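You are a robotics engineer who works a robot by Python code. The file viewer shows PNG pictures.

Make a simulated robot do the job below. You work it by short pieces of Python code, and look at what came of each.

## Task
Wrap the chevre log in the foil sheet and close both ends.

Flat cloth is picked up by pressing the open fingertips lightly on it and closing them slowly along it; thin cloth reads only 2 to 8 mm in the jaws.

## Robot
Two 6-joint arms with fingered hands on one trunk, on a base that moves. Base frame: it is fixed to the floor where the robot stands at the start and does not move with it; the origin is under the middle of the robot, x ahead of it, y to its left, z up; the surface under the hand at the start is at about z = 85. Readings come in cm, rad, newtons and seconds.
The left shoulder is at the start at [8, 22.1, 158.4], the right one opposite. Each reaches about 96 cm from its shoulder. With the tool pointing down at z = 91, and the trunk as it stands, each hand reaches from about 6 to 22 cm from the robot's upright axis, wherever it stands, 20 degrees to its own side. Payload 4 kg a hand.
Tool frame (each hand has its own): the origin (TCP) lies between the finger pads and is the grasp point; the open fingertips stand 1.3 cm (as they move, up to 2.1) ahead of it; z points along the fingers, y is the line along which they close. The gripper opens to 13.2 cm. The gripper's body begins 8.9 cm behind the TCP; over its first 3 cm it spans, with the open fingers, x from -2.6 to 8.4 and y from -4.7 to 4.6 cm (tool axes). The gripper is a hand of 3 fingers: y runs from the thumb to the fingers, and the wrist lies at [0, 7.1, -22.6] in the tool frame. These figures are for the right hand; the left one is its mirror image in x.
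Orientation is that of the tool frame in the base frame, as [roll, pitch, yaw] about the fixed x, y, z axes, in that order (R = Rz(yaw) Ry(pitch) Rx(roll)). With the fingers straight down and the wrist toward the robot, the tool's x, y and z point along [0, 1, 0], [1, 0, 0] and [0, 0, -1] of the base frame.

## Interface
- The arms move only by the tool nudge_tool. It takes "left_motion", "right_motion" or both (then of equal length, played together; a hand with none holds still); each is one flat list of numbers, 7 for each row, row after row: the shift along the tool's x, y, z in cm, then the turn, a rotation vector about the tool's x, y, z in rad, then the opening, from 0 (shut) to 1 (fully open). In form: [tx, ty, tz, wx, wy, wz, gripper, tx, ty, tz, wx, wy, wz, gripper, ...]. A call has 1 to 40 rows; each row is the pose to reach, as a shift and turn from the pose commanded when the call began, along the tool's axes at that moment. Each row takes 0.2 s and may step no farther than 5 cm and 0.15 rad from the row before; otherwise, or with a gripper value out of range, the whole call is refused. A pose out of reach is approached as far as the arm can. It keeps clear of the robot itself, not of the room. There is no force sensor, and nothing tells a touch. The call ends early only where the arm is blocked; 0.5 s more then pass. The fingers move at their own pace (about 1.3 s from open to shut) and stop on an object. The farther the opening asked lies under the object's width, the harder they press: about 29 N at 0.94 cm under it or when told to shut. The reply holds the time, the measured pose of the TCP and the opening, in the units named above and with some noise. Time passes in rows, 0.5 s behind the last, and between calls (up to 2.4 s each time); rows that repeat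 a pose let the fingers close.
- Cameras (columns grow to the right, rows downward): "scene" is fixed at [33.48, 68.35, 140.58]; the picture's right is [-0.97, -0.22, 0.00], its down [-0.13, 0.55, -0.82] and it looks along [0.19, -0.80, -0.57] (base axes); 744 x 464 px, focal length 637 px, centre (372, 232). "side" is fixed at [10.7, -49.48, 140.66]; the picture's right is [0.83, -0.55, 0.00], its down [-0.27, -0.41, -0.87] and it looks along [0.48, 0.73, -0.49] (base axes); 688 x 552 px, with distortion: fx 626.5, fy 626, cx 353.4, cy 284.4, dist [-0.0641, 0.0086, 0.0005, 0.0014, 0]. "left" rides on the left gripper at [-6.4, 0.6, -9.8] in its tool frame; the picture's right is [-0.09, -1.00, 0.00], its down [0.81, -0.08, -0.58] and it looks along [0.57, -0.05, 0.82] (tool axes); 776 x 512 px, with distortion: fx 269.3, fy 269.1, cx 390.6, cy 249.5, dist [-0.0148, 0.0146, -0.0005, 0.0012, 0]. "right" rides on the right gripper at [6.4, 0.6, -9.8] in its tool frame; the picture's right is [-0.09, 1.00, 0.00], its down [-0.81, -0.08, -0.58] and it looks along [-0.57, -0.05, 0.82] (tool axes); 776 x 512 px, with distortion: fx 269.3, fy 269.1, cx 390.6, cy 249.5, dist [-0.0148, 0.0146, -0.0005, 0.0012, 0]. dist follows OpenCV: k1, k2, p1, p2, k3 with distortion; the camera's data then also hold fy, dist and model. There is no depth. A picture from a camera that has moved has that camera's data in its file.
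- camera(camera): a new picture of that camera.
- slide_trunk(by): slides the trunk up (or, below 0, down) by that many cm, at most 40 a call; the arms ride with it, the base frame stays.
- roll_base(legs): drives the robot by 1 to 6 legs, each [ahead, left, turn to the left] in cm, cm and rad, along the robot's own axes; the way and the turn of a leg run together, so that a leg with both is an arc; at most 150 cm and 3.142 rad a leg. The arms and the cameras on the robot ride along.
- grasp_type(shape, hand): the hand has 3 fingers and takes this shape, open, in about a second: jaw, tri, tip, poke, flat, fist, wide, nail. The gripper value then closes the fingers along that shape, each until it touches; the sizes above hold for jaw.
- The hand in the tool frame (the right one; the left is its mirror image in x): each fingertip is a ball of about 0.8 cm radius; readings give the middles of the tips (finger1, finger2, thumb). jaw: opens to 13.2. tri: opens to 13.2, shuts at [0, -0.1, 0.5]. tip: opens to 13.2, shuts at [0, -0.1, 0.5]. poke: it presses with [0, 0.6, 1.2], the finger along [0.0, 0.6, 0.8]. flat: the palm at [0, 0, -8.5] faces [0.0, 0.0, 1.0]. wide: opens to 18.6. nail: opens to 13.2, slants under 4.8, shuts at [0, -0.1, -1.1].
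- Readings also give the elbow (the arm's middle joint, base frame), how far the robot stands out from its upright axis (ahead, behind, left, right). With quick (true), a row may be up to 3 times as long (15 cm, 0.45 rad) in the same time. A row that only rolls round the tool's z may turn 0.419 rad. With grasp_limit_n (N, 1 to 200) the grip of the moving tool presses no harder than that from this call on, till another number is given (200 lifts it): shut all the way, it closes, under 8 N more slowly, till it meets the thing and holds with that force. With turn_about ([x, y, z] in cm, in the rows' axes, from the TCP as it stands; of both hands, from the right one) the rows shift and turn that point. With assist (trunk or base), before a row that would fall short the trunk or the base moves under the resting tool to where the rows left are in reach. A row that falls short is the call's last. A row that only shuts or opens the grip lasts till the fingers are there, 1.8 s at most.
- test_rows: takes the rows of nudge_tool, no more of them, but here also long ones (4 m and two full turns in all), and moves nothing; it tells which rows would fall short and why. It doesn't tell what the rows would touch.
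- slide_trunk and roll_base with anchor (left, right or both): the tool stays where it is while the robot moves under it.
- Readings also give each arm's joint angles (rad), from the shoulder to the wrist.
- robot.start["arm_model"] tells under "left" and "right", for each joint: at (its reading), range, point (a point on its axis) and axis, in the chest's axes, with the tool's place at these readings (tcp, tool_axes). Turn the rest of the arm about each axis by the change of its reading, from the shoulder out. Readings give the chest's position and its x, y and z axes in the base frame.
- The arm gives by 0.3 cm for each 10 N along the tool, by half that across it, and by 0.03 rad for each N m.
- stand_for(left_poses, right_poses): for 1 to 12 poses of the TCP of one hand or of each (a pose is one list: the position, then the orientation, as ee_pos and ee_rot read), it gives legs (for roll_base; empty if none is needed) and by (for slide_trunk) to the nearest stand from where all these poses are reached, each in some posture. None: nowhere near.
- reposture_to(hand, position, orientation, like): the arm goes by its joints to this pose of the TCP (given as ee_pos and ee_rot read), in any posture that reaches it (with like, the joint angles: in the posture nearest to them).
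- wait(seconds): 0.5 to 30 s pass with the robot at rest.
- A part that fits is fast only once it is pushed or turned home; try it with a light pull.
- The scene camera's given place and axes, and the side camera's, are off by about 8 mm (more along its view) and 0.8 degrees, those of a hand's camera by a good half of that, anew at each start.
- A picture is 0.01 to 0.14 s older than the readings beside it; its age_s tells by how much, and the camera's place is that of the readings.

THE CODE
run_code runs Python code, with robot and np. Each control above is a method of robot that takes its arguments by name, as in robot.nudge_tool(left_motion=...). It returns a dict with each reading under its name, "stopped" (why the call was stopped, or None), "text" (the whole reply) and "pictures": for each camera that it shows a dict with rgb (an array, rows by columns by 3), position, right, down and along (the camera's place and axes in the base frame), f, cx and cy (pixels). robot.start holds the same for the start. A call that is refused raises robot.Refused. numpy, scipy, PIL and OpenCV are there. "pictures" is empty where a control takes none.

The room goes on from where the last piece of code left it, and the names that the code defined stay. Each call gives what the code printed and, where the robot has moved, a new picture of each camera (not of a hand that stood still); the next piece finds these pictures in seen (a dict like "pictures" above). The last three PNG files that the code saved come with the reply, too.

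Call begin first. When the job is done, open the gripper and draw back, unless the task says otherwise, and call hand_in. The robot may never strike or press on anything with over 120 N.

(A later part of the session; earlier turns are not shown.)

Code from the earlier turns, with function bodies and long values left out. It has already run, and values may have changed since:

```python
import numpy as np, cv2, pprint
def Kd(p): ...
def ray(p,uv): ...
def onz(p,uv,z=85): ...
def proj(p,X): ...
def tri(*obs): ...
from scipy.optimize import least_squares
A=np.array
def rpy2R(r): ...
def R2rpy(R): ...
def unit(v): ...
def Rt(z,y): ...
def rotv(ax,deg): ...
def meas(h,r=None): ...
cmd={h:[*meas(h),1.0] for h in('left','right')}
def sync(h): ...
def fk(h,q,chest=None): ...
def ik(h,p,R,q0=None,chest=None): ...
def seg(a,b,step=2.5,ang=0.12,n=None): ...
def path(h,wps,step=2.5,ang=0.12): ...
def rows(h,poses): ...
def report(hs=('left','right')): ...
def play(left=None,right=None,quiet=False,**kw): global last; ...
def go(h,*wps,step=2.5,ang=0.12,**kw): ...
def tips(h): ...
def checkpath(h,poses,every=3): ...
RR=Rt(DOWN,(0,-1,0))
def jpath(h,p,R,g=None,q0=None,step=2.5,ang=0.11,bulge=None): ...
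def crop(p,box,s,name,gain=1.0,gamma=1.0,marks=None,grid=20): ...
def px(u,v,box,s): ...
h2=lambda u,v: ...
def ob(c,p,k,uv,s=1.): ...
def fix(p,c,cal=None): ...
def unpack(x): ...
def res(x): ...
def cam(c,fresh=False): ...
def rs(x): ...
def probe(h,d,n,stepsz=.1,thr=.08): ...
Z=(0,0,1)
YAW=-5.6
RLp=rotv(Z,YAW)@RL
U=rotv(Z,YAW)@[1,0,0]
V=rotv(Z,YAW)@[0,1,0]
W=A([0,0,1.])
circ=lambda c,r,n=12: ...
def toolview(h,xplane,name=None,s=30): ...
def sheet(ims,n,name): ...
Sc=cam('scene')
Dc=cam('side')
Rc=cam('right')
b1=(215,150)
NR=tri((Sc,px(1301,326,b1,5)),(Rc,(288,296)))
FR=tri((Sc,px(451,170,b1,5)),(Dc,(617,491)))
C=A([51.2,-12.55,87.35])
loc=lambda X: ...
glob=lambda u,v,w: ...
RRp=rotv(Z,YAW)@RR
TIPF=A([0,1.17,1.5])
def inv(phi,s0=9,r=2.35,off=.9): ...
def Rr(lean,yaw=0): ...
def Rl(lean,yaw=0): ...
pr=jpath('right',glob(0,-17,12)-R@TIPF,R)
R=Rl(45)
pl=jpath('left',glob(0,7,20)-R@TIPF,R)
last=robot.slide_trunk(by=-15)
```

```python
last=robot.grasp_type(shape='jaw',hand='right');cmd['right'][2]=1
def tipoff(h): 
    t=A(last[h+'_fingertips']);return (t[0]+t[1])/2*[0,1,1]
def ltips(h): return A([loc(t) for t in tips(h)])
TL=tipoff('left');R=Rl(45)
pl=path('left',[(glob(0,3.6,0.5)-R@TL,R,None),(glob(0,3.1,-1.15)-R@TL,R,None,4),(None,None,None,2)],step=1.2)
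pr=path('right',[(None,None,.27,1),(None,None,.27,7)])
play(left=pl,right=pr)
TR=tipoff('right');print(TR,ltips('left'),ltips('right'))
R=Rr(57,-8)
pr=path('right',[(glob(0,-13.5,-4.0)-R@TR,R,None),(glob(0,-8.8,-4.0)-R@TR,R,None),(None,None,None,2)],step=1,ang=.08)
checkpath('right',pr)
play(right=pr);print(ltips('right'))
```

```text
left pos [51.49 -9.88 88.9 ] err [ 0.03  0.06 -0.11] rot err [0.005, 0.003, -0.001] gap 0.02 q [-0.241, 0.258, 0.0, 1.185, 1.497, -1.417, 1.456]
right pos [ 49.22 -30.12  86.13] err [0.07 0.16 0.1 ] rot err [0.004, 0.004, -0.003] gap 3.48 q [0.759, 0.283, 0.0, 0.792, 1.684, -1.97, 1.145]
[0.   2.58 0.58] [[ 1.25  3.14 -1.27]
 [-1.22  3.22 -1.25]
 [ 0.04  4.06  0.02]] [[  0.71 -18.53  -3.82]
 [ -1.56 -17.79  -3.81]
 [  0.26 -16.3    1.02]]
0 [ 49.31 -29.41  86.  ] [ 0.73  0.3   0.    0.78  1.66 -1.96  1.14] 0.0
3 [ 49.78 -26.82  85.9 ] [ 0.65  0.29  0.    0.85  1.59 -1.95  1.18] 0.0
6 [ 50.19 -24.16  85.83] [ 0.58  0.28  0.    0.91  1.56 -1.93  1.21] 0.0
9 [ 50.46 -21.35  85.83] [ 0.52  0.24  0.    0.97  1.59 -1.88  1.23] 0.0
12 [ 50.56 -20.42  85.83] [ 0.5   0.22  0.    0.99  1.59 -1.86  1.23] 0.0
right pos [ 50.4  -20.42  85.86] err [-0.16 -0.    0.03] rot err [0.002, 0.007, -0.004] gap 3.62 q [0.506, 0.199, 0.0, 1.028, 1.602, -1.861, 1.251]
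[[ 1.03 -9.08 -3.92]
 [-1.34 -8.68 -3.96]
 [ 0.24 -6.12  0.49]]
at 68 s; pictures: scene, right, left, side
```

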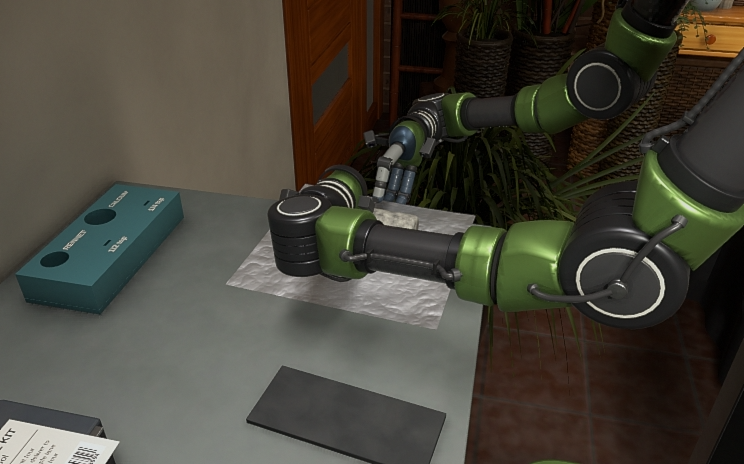

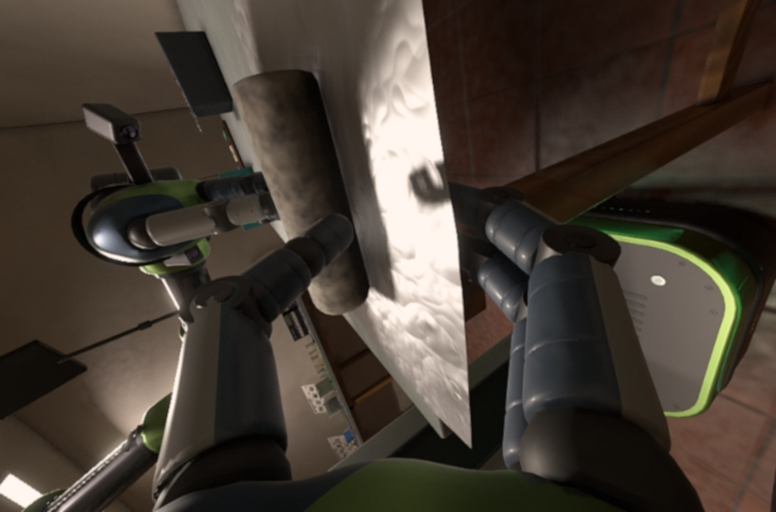

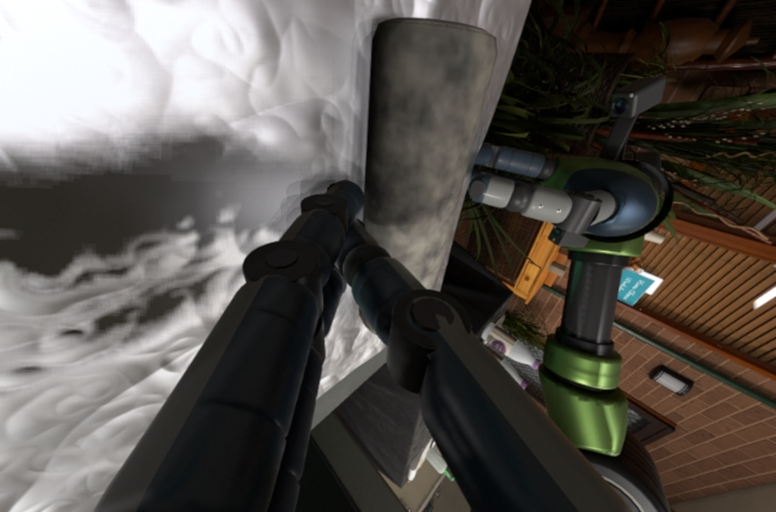

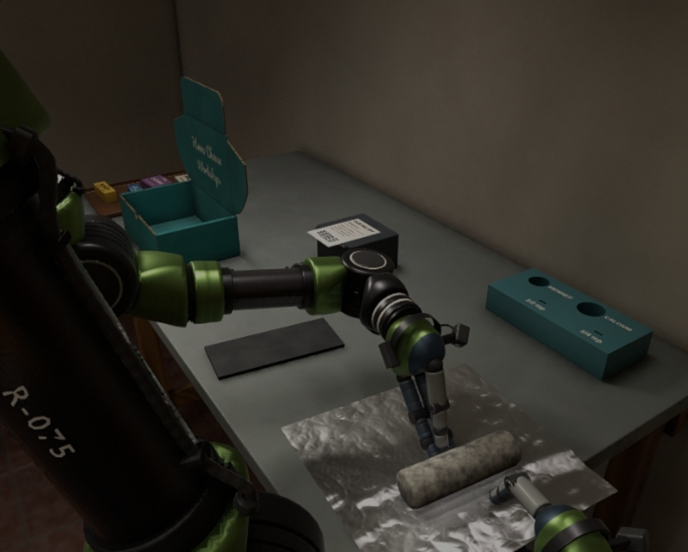

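```python
def sweep(phis,leanf,yawf,s0=8.7,u=0,off=.9):
    out=[]
    for f in phis:
        R=Rr(leanf(f),yawf(f));out.append((glob(u,*inv(f,s0,off=off))-R@TR,R,cmd['right'][2]))
    return out
leanf=lambda f:np.interp(f,[0,50,90,135,180],[57,56,50,35,15]);yawf=lambda f:np.interp(f,[0,50],[-8,0])
pr=sweep(np.arange(-2,51,4),leanf,yawf);checkpath('right',pr,4)
play(right=pr);print(ltips('right'),ltips('left'))
def views(sb=(250,330,660,552),cb=(215,130,495,340)):
    crop(cam('side',True),sb,3,'a',gamma=.65);crop(cam('scene',True),cb,4,'b')
crop(cam('side',True),(250,330,660,552),3,'a',gamma=.65)
```

```text
0 [ 50.57 -20.28  86.28] [ 0.5   0.21  0.    1.01  1.6  -1.85  1.25] 0.0
4 [ 50.54 -20.27  88.64] [ 0.49  0.21  0.    1.1   1.61 -1.88  1.34] 0.0
8 [ 50.55 -19.68  90.74] [ 0.47  0.2   0.    1.18  1.62 -1.9   1.41] 0.0
12 [ 50.61 -18.64  92.46] [ 0.44  0.21  0.    1.23  1.64 -1.91  1.47] 0.0
13 [ 50.63 -18.33  92.82] [ 0.43  0.21  0.    1.24  1.64 -1.91  1.48] 0.0
right pos [ 50.74 -18.13  92.93] err [0.11 0.2  0.11] rot err [0.004, 0.004, -0.009] gap 3.62 q [0.435, 0.185, 0.0, 1.276, 1.648, -1.908, 1.492]
[[ 1.3  -6.65  3.17]
 [-1.1  -6.58  3.12]
 [ 0.11 -3.76  7.54]] [[ 1.24  3.16 -1.25]
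 [-1.23  3.24 -1.23]
 [ 0.03  4.08  0.04]]
at 71 s; pictures: scene, right, side, a.png
```

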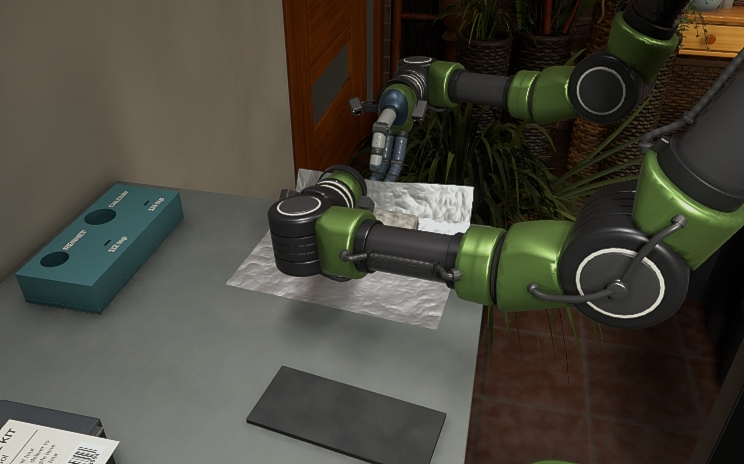

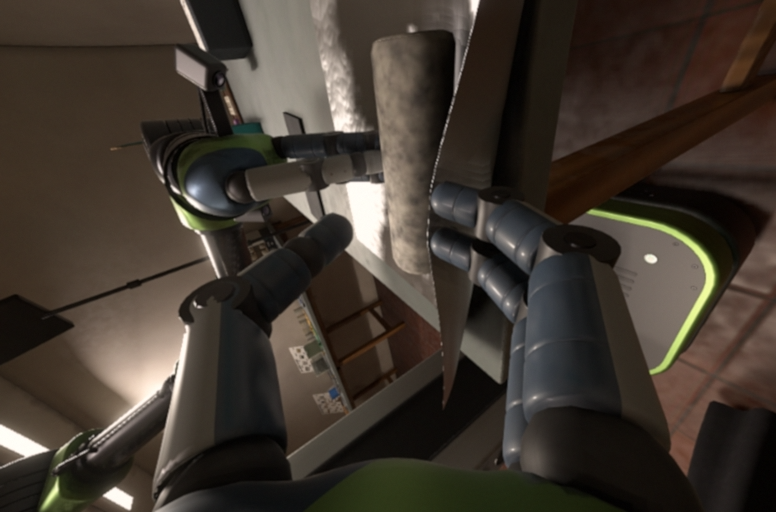

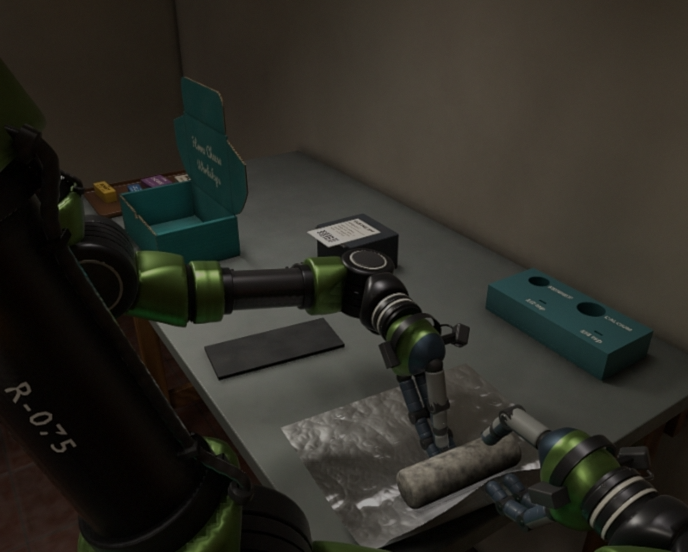

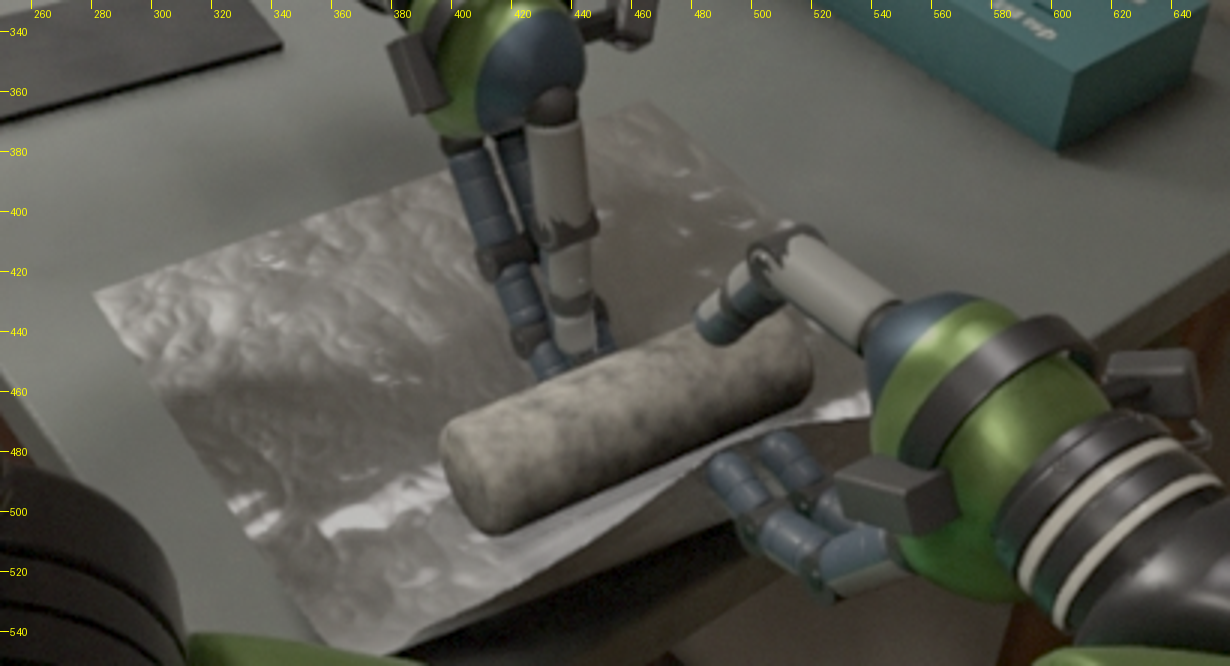

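```python
pr=sweep(np.arange(54,103,4),leanf,yawf);checkpath('right',pr,4)
play(right=pr);print(ltips('right'),ltips('left'))
crop(cam('side',True),(250,330,660,552),3,'a',gamma=.65)
crop(cam('left',True),(150,0,650,450),2,'b',gamma=.8)
```

```text
0 [ 50.67 -17.98  93.14] [ 0.42  0.2   0.    1.27  1.63 -1.9   1.49] 0.0
4 [ 50.81 -16.49  94.13] [ 0.38  0.17  0.    1.36  1.61 -1.86  1.55] 0.0
8 [ 50.96 -14.96  94.65] [ 0.34  0.15  0.    1.43  1.58 -1.81  1.58] 0.0
12 [ 51.12 -13.41  94.71] [ 0.29  0.13  0.    1.5   1.51 -1.77  1.62] 0.0
right pos [ 51.18 -13.38  94.77] err [0.06 0.03 0.06] rot err [0.006, 0.0, -0.001] gap 3.62 q [0.293, 0.12, 0.0, 1.525, 1.52, -1.768, 1.634]
[[ 1.29 -2.27  5.23]
 [-1.11 -2.22  5.16]
 [ 0.07  1.32  9.03]] [[ 1.24  3.17 -1.25]
 [-1.23  3.25 -1.23]
 [ 0.03  4.09  0.04]]
at 74 s; pictures: scene, right, side, a.png, b.png
```

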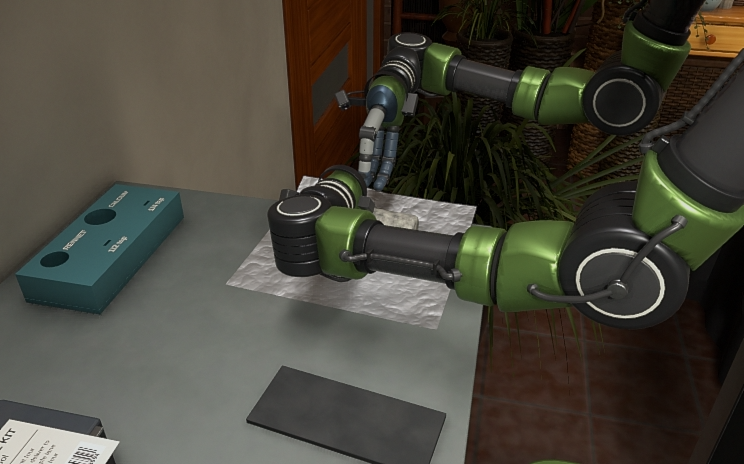

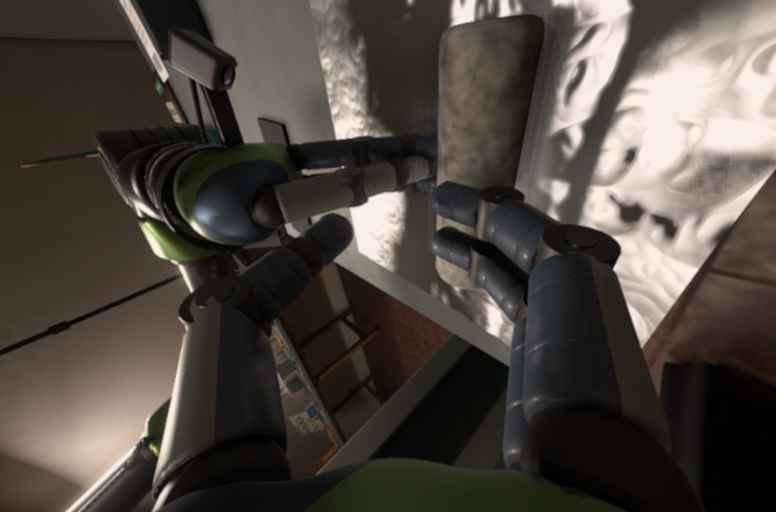

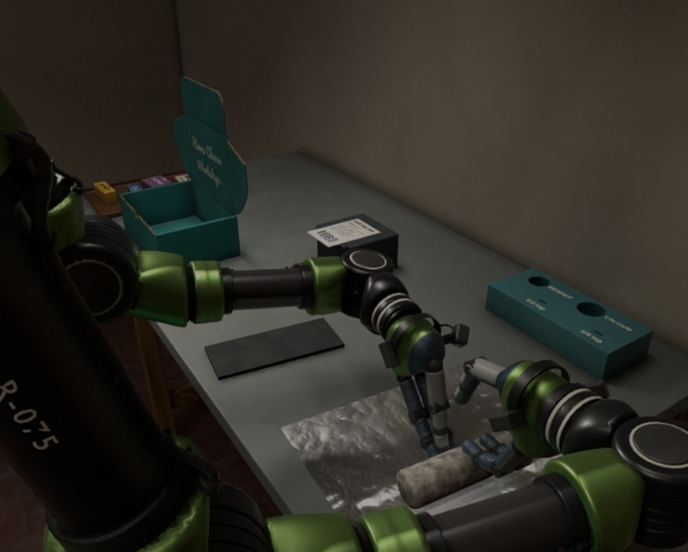

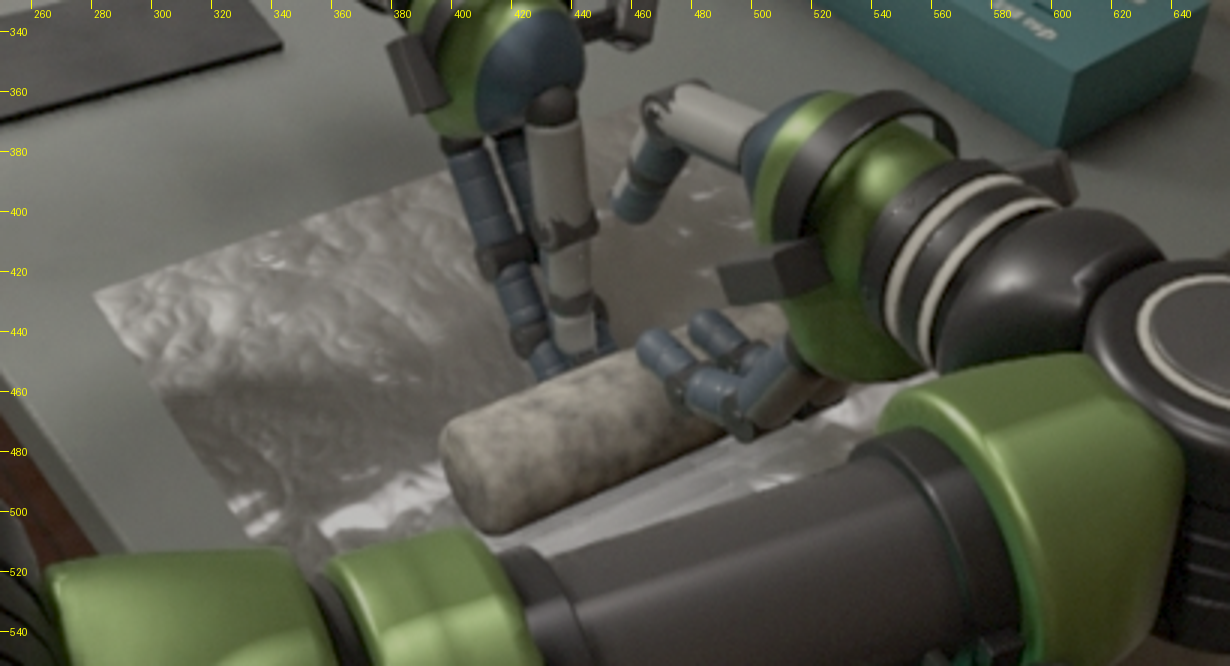

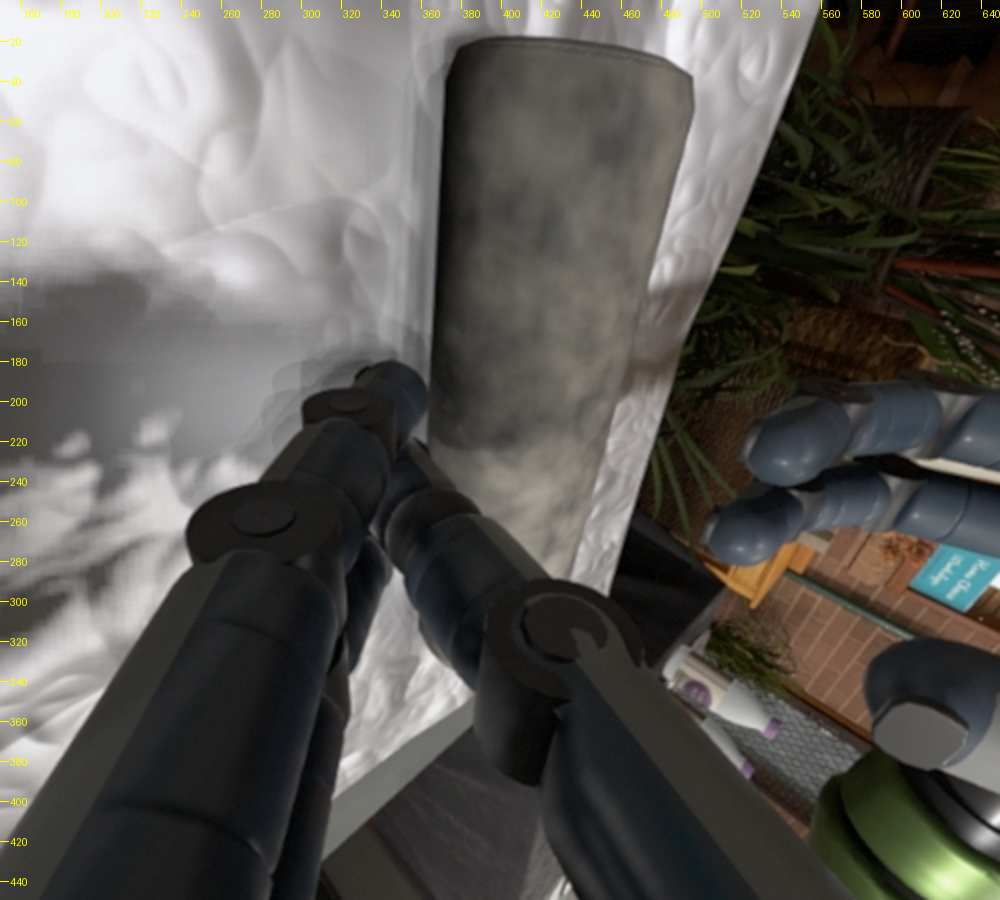

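```python
R=Rr(57,-8)
go('right',(glob(0,-9,6)-R@TR,R,None),(glob(0,-14.5,3)-R@TR,R,None),(glob(0,-14.5,-3)-R@TR,R,None),step=1.5)
Sc=cam('scene',True);Dc=cam('side',True);Rc=cam('right',True);Lc=cam('left',True)
E0=[glob(u,-10.7,-2.25) for u in(-15,-7.5,0,7.5,15)]
crop(Dc,(250,330,660,552),3,'a',gamma=.65,marks=E0);crop(Sc,(215,130,495,340),4,'b',marks=E0);crop(Rc,(150,0,650,512),2,'c',marks=E0)
```

```text
right pos [ 50.13 -25.96  86.88] err [0.13 0.13 0.05] rot err [0.008, 0.0, -0.003] gap 3.62 q [0.618, 0.278, 0.0, 0.948, 1.567, -1.967, 1.246]
at 77 s; pictures: scene, right, side, a.png, b.png, c.png
```

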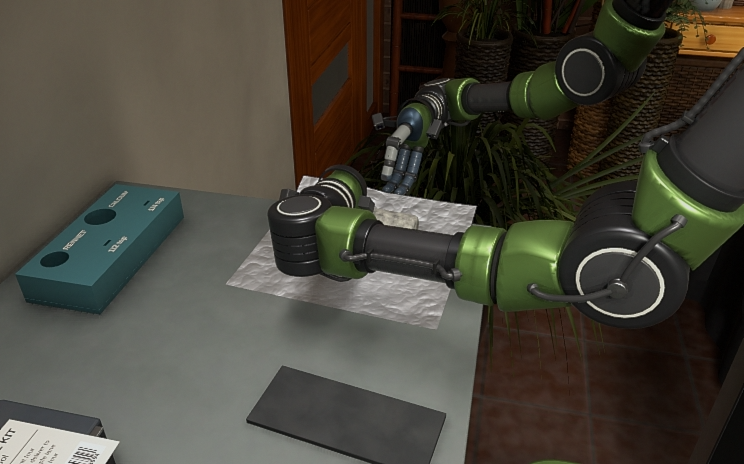

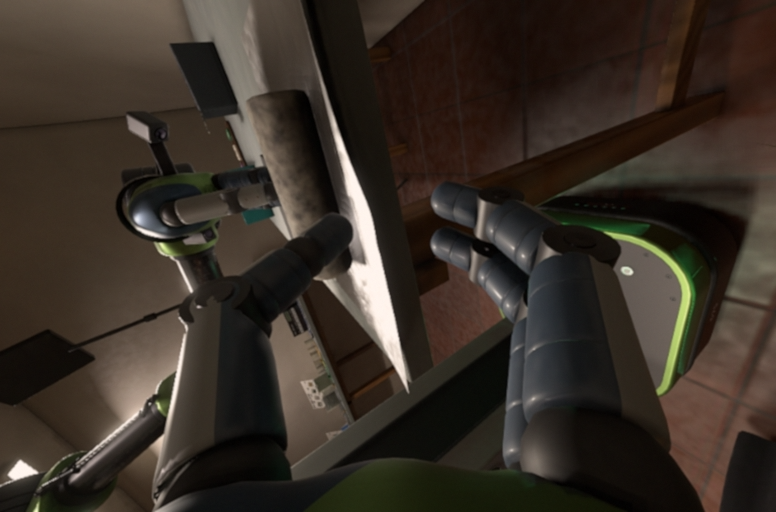

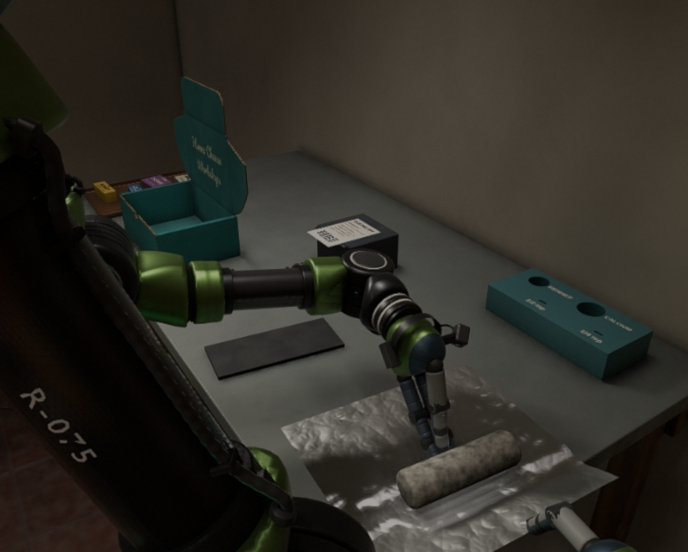

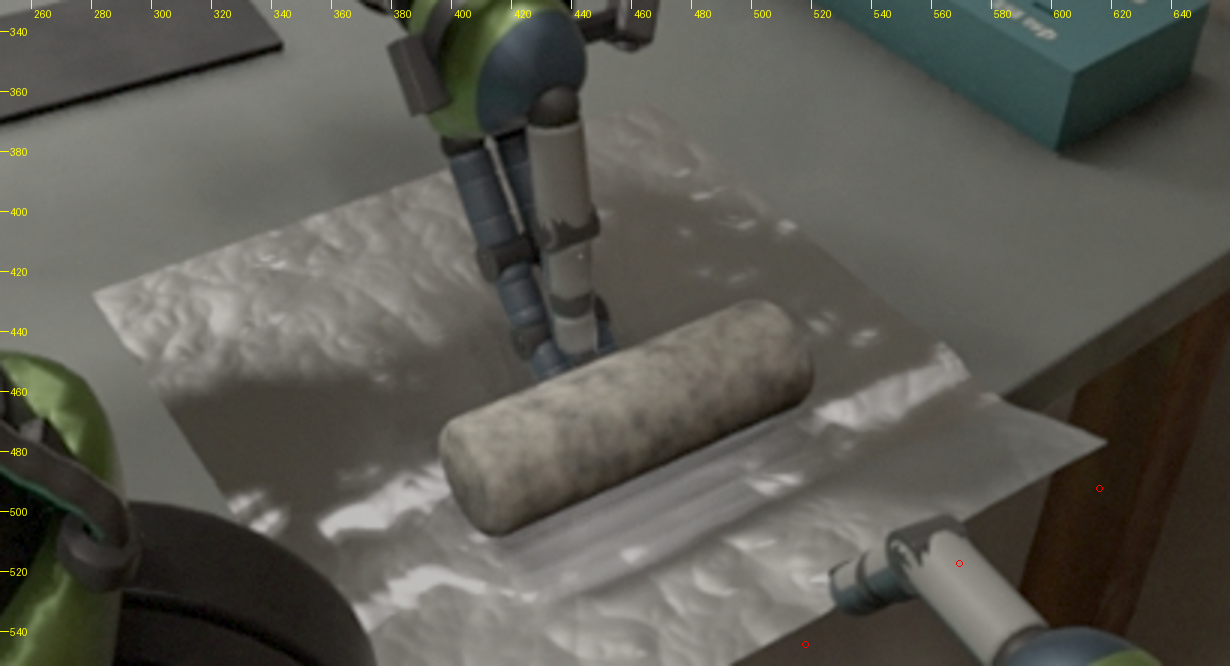

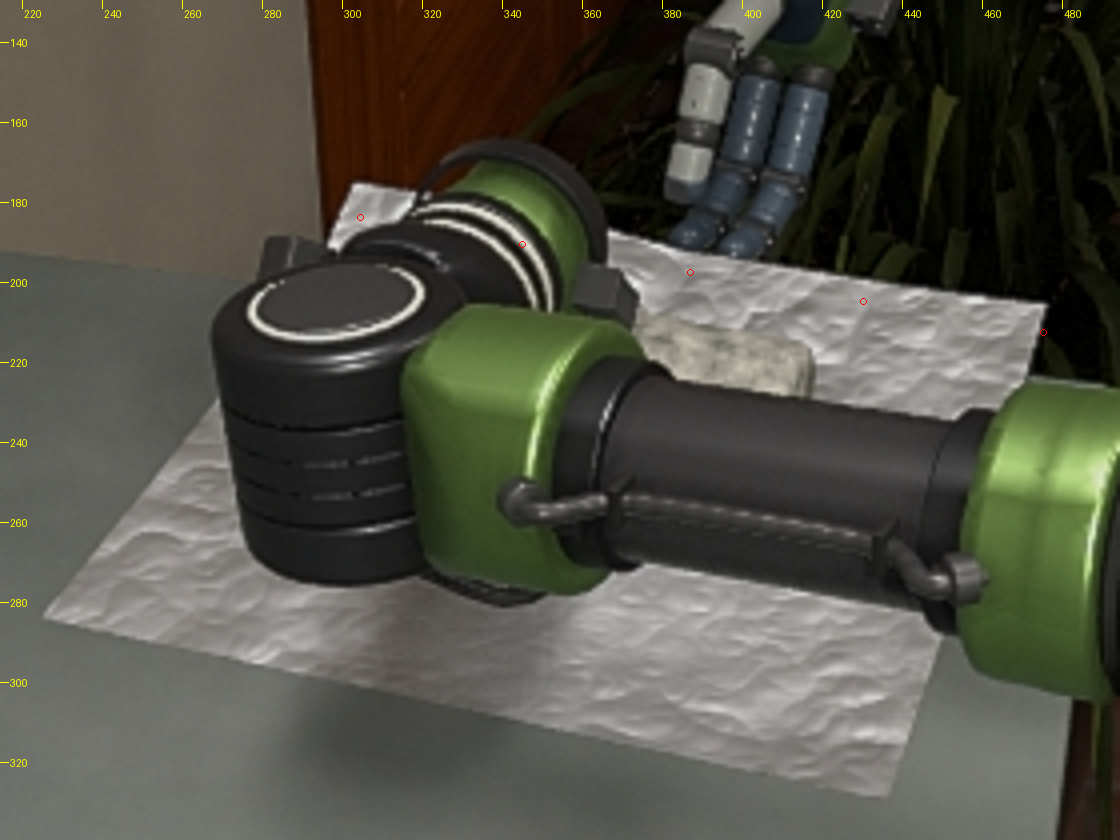

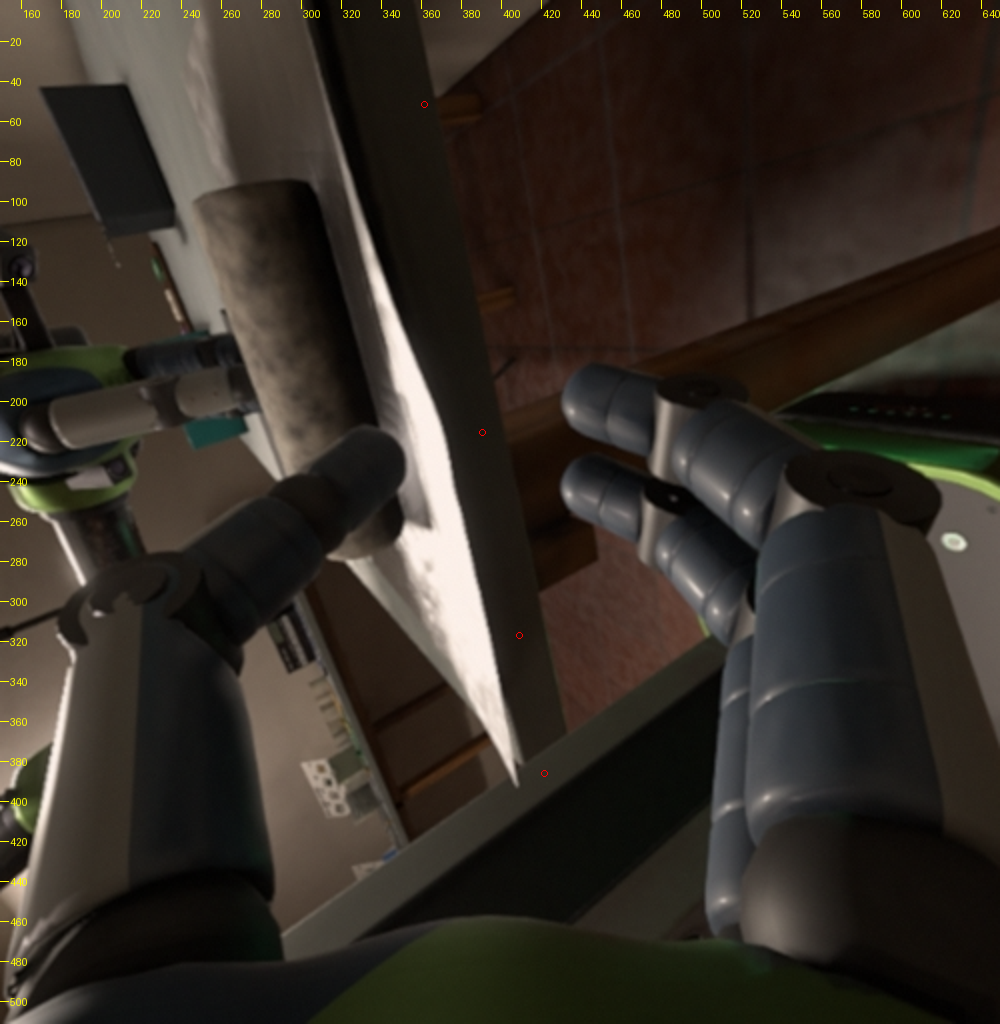

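```python
go('right',(cmd['right'][0]-2*V,None,None))
last=robot.grasp_type(shape='flat',hand='right');cmd['right'][2]=1
TR=tipoff('right');print(TR,last['right_fingertips'])
def rp(v,w,lean,yaw=0,u=0,g=None,n=None):
    R=Rr(lean,yaw);return (glob(u,v,w)-R@TR,R,g,n)
pr=path('right',[rp(-14,-3.2,66,-15),rp(-8.6,-3.2,66,-12),rp(-8.2,-0.8,66,-10),rp(-6.8,0.2,64,-6),(None,None,None,1)],step=.7,ang=.06)
checkpath('right',pr,5)
play(right=pr);print(ltips('right'))
crop(cam('side',True),(250,330,660,552),3,'a',gamma=.65)
```

```text
right pos [ 49.9  -28.08  86.69] err [ 0.1   0.   -0.14] rot err [0.007, -0.001, -0.006] gap 3.62 q [0.658, 0.311, 0.0, 0.897, 1.545, -2.002, 1.229]
[0.   2.33 1.63] [[1.21, 2.37, 1.64], [-1.15, 2.3, 1.62], [0.04, 2.18, 0.17]]
0 [ 49.76 -27.81  86.86] [ 0.66  0.32  0.    0.86  1.57 -1.99  1.2 ] 0.0
5 [ 49.78 -25.65  86.95] [ 0.65  0.27  0.    0.84  1.7  -1.96  1.17] 0.0
10 [ 50.13 -22.29  86.95] [ 0.57  0.24  0.    0.89  1.72 -1.92  1.18] 0.0
15 [ 50.25 -21.23  89.35] [ 0.54  0.21  0.    1.01  1.75 -1.91  1.28] 0.0
19 [ 50.45 -19.75  90.36] [ 0.5   0.21  0.    1.06  1.73 -1.92  1.33] 0.0
right pos [ 50.49 -19.68  90.47] err [0.04 0.07 0.11] rot err [0.007, -0.003, -0.008] gap 0.0 q [0.499, 0.195, 0.0, 1.084, 1.74, -1.916, 1.344]
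[[ 1.25 -6.85  0.28]
 [-1.1  -6.57  0.34]
 [-0.12 -7.91  1.06]]
at 83 s; pictures: scene, right, side, a.png
```

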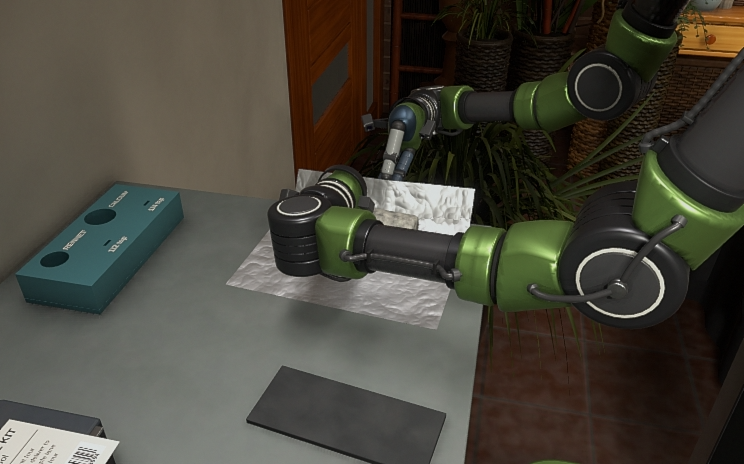

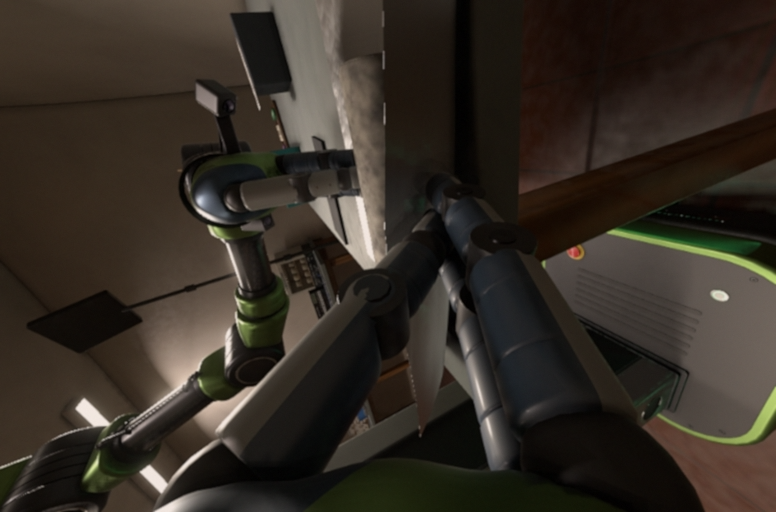

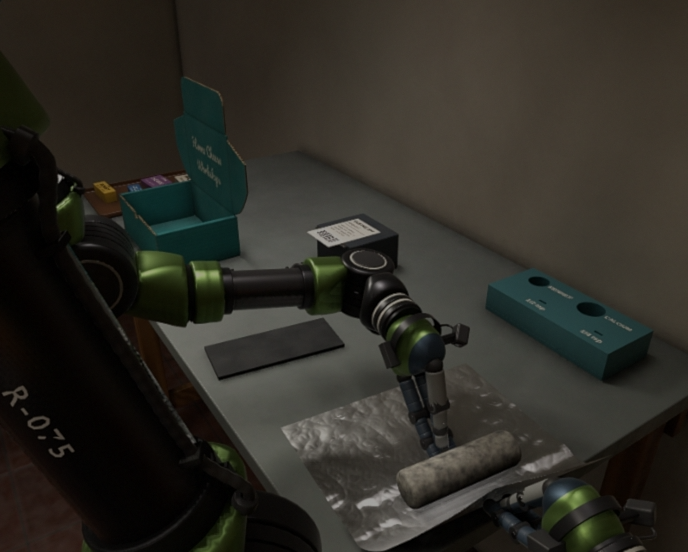

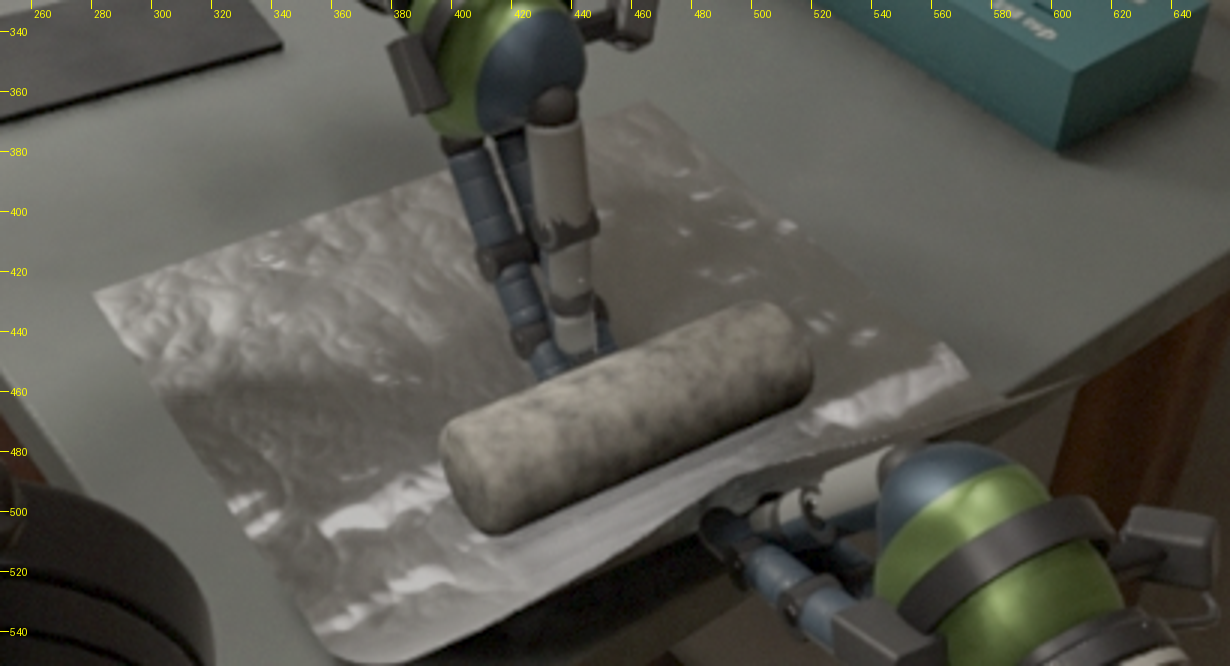

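```python
pr=path('right',[rp(-5.6,1.2,62,-3),rp(-4.3,1.3,60,0),rp(-3.35,0.9,58,0),(None,None,None,1)],step=.4,ang=.06)
play(right=pr);print(ltips('right'))
crop(cam('side',True),(250,330,660,552),3,'a',gamma=.65)
crop(cam('left',True),(150,0,650,450),2,'b',gamma=.8)
```

```text
right pos [ 50.89 -15.86  91.26] err [0.03 0.17 0.17] rot err [0.003, -0.001, -0.002] gap 0.0 q [0.391, 0.187, 0.0, 1.199, 1.663, -1.88, 1.417]
[[ 1.23 -3.18  1.03]
 [-1.13 -3.16  1.1 ]
 [-0.02 -4.3   1.95]]
at 86 s; pictures: scene, right, side, a.png, b.png
```

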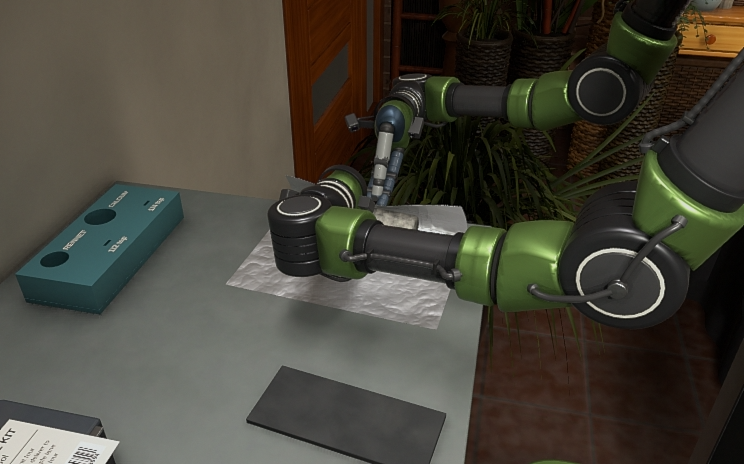

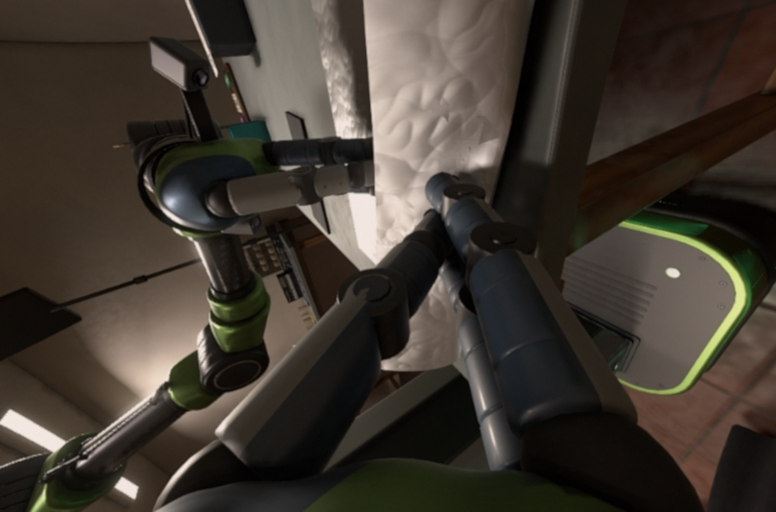

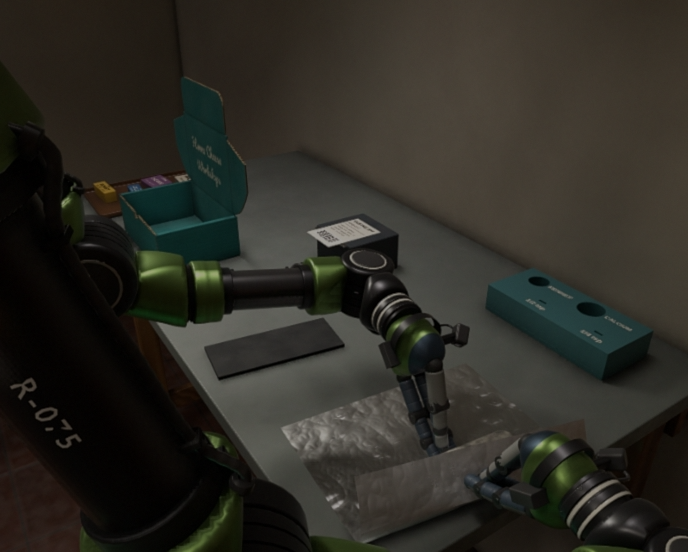

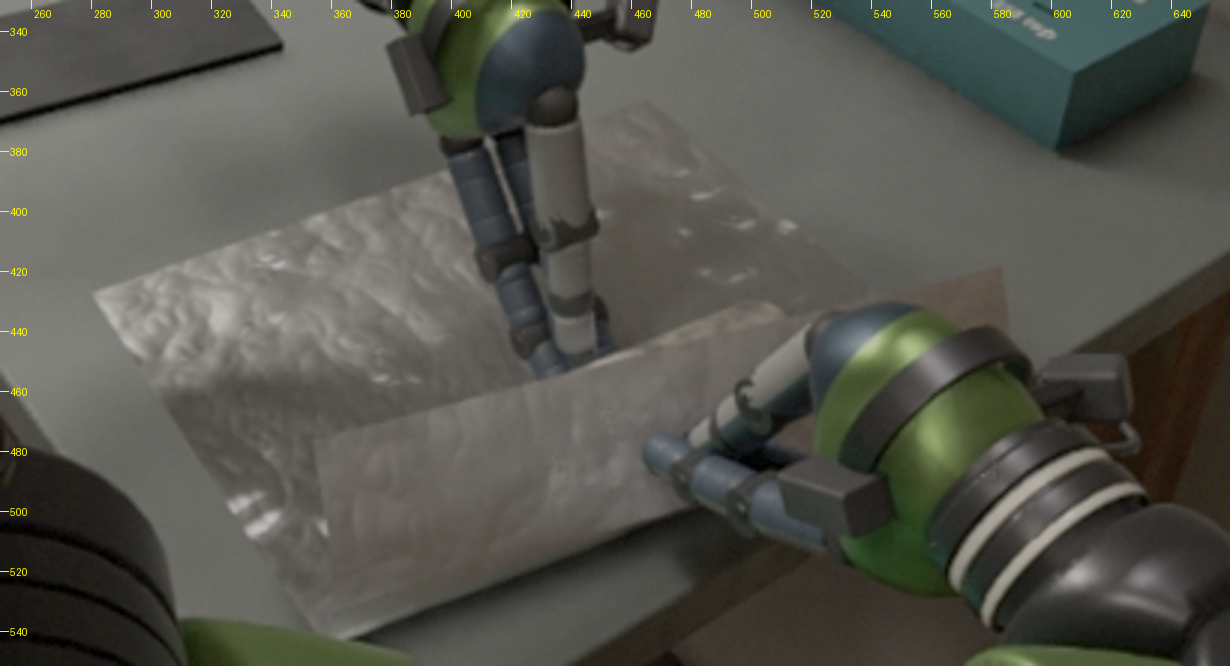

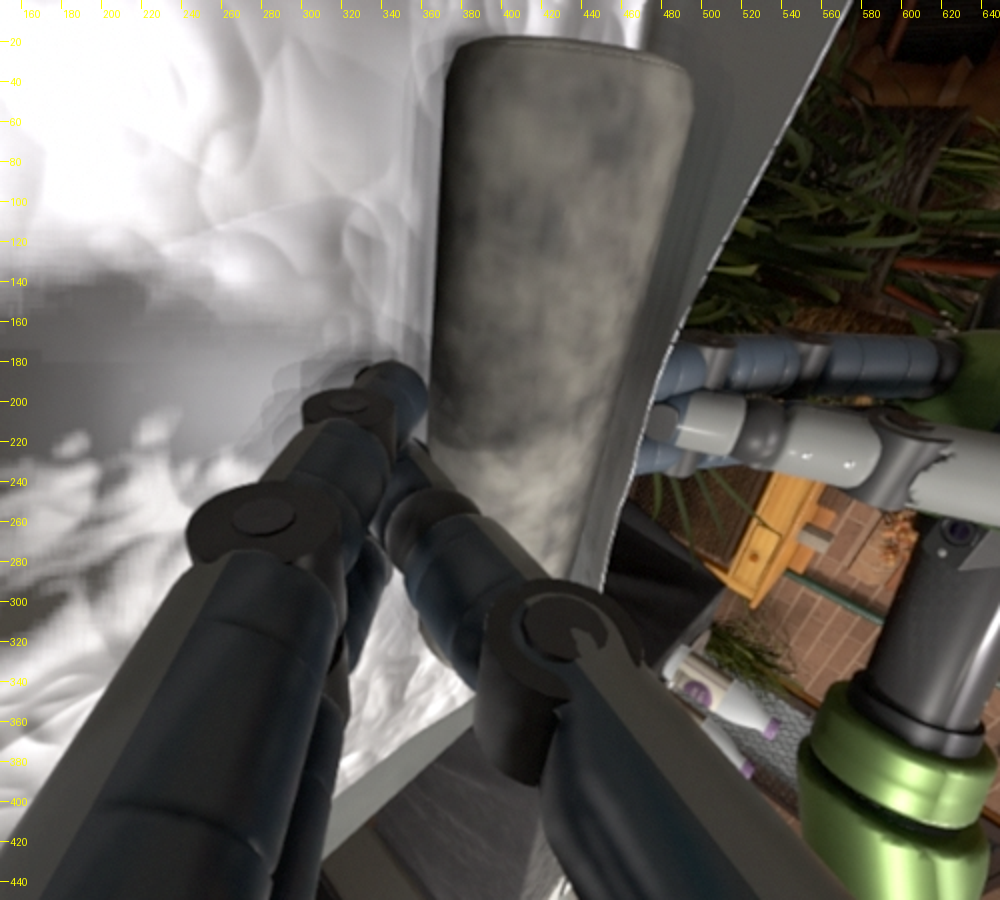

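```python
Sc=cam('scene',True);Dc=cam('side',True);Lc=cam('left',True);b2=(250,330)
for a,b in[((463,207),px(315,438,b2,3)),((287,177),px(1002,267,b2,3))]:
    X,e=tri((Sc,a),(Dc,b));print(loc(X),e)
def onu(p,uv,u):
    o,v=ray(p,uv);return loc(o+v*(u-(o-C)@U)/(v@U))
print('near profile',A([onu(Dc,px(*uv,b2,3),-15) for uv in[(250,533),(300,605),(330,640),(330,600),(328,530),(315,438)]]))
def fitaxis(sil,x0=(0,0,0),r=2.2):
    def rs(x):
        c=glob(0,x[0],x[1]);d=unit(U+x[2]*V);o=[]
        for p,uv in sil:
            oo,v=ray(p,uv);n=unit(np.cross(v,d));o.append(abs((oo-c)@n)-r)
        return o
    s=least_squares(rs,x0);return s.x,s.fun
b3=(150,0)
print(fitaxis([(Lc,px(*uv,b3,2)) for uv in[(445,90),(437,250),(430,420),(692,130),(650,290),(610,440),(577,570)]]))
go('left',(cmd['left'][0]-.35*V,None,None,2));print(ltips('left'))
```

```text
[-14.28  -0.03   5.09] [0.14, 0.14]
[15.1  -3.62  3.2 ] [0.4, 0.4]
near profile [[-15.     3.29  -2.57]
 [-15.    -0.69  -2.3 ]
 [-15.    -2.9   -1.73]
 [-15.    -2.82   0.29]
 [-15.    -2.56   3.55]
 [-15.    -1.54   6.95]]
(array([ 0.22,  0.1 , -0.  ]), array([-0.01,  0.01, -0.  ,  0.  ,  0.  , -0.01,  0.01]))
left pos [ 51.56 -10.27  88.9 ] err [ 0.14  0.02 -0.11] rot err [0.005, 0.003, -0.001] gap 0.02 q [-0.248, 0.26, 0.0, 1.183, 1.497, -1.41, 1.457]
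[[ 1.36  2.76 -1.27]
 [-1.11  2.83 -1.25]
 [ 0.15  3.68  0.02]]
at 87 s; pictures: scene, left, side
```

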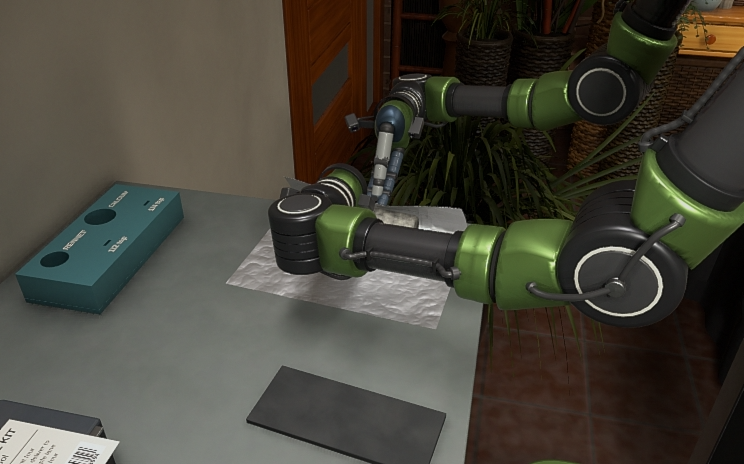

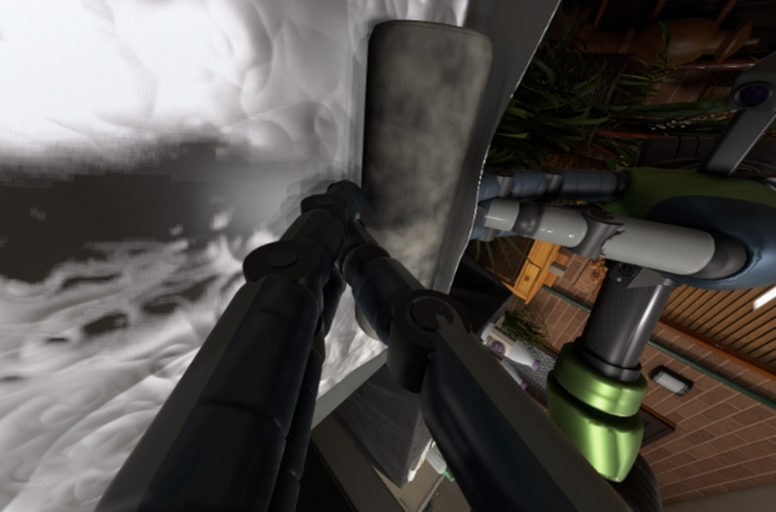

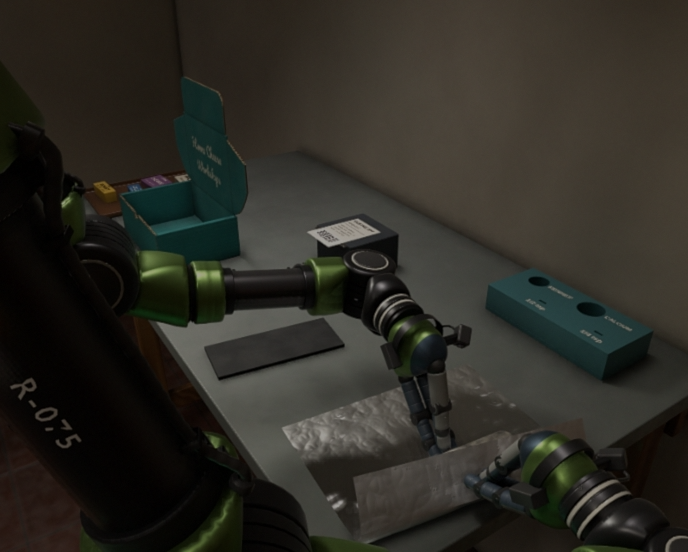

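```python
def arc(phi,r,c=(-.1,.1)):
    f=np.radians(phi);return (c[0]-r*np.sin(f),c[1]-r*np.cos(f))
lf=lambda f:np.interp(f,[100,150,200],[58,40,18])
pr=path('right',[rp(*arc(f,3.0),lf(f),n=1) for f in range(104,156,5)]+[(None,None,None,1)])
play(right=pr);print(ltips('right'),last['right_fingertips'],ltips('left'))
crop(cam('side',True),(250,330,660,552),3,'a',gamma=.65)
crop(cam('left',True),(150,0,650,450),2,'b',gamma=.8)
```

```text
right pos [ 51.14 -13.19  93.15] err [-0.   -0.05  0.28] rot err [0.002, 0.003, -0.0] gap 0.0 q [0.25, 0.112, 0.0, 1.569, 1.382, -1.738, 1.648]
[[ 1.2  -1.48  3.04]
 [-1.21 -1.56  3.08]
 [-0.03 -2.22  4.28]] [[1.21, 2.37, 1.64], [-1.2, 2.41, 1.56], [-0.03, 2.18, 0.21]] [[ 1.36  2.76 -1.25]
 [-1.11  2.83 -1.23]
 [ 0.15  3.68  0.04]]
at 91 s; pictures: scene, right, side, a.png, b.png
```

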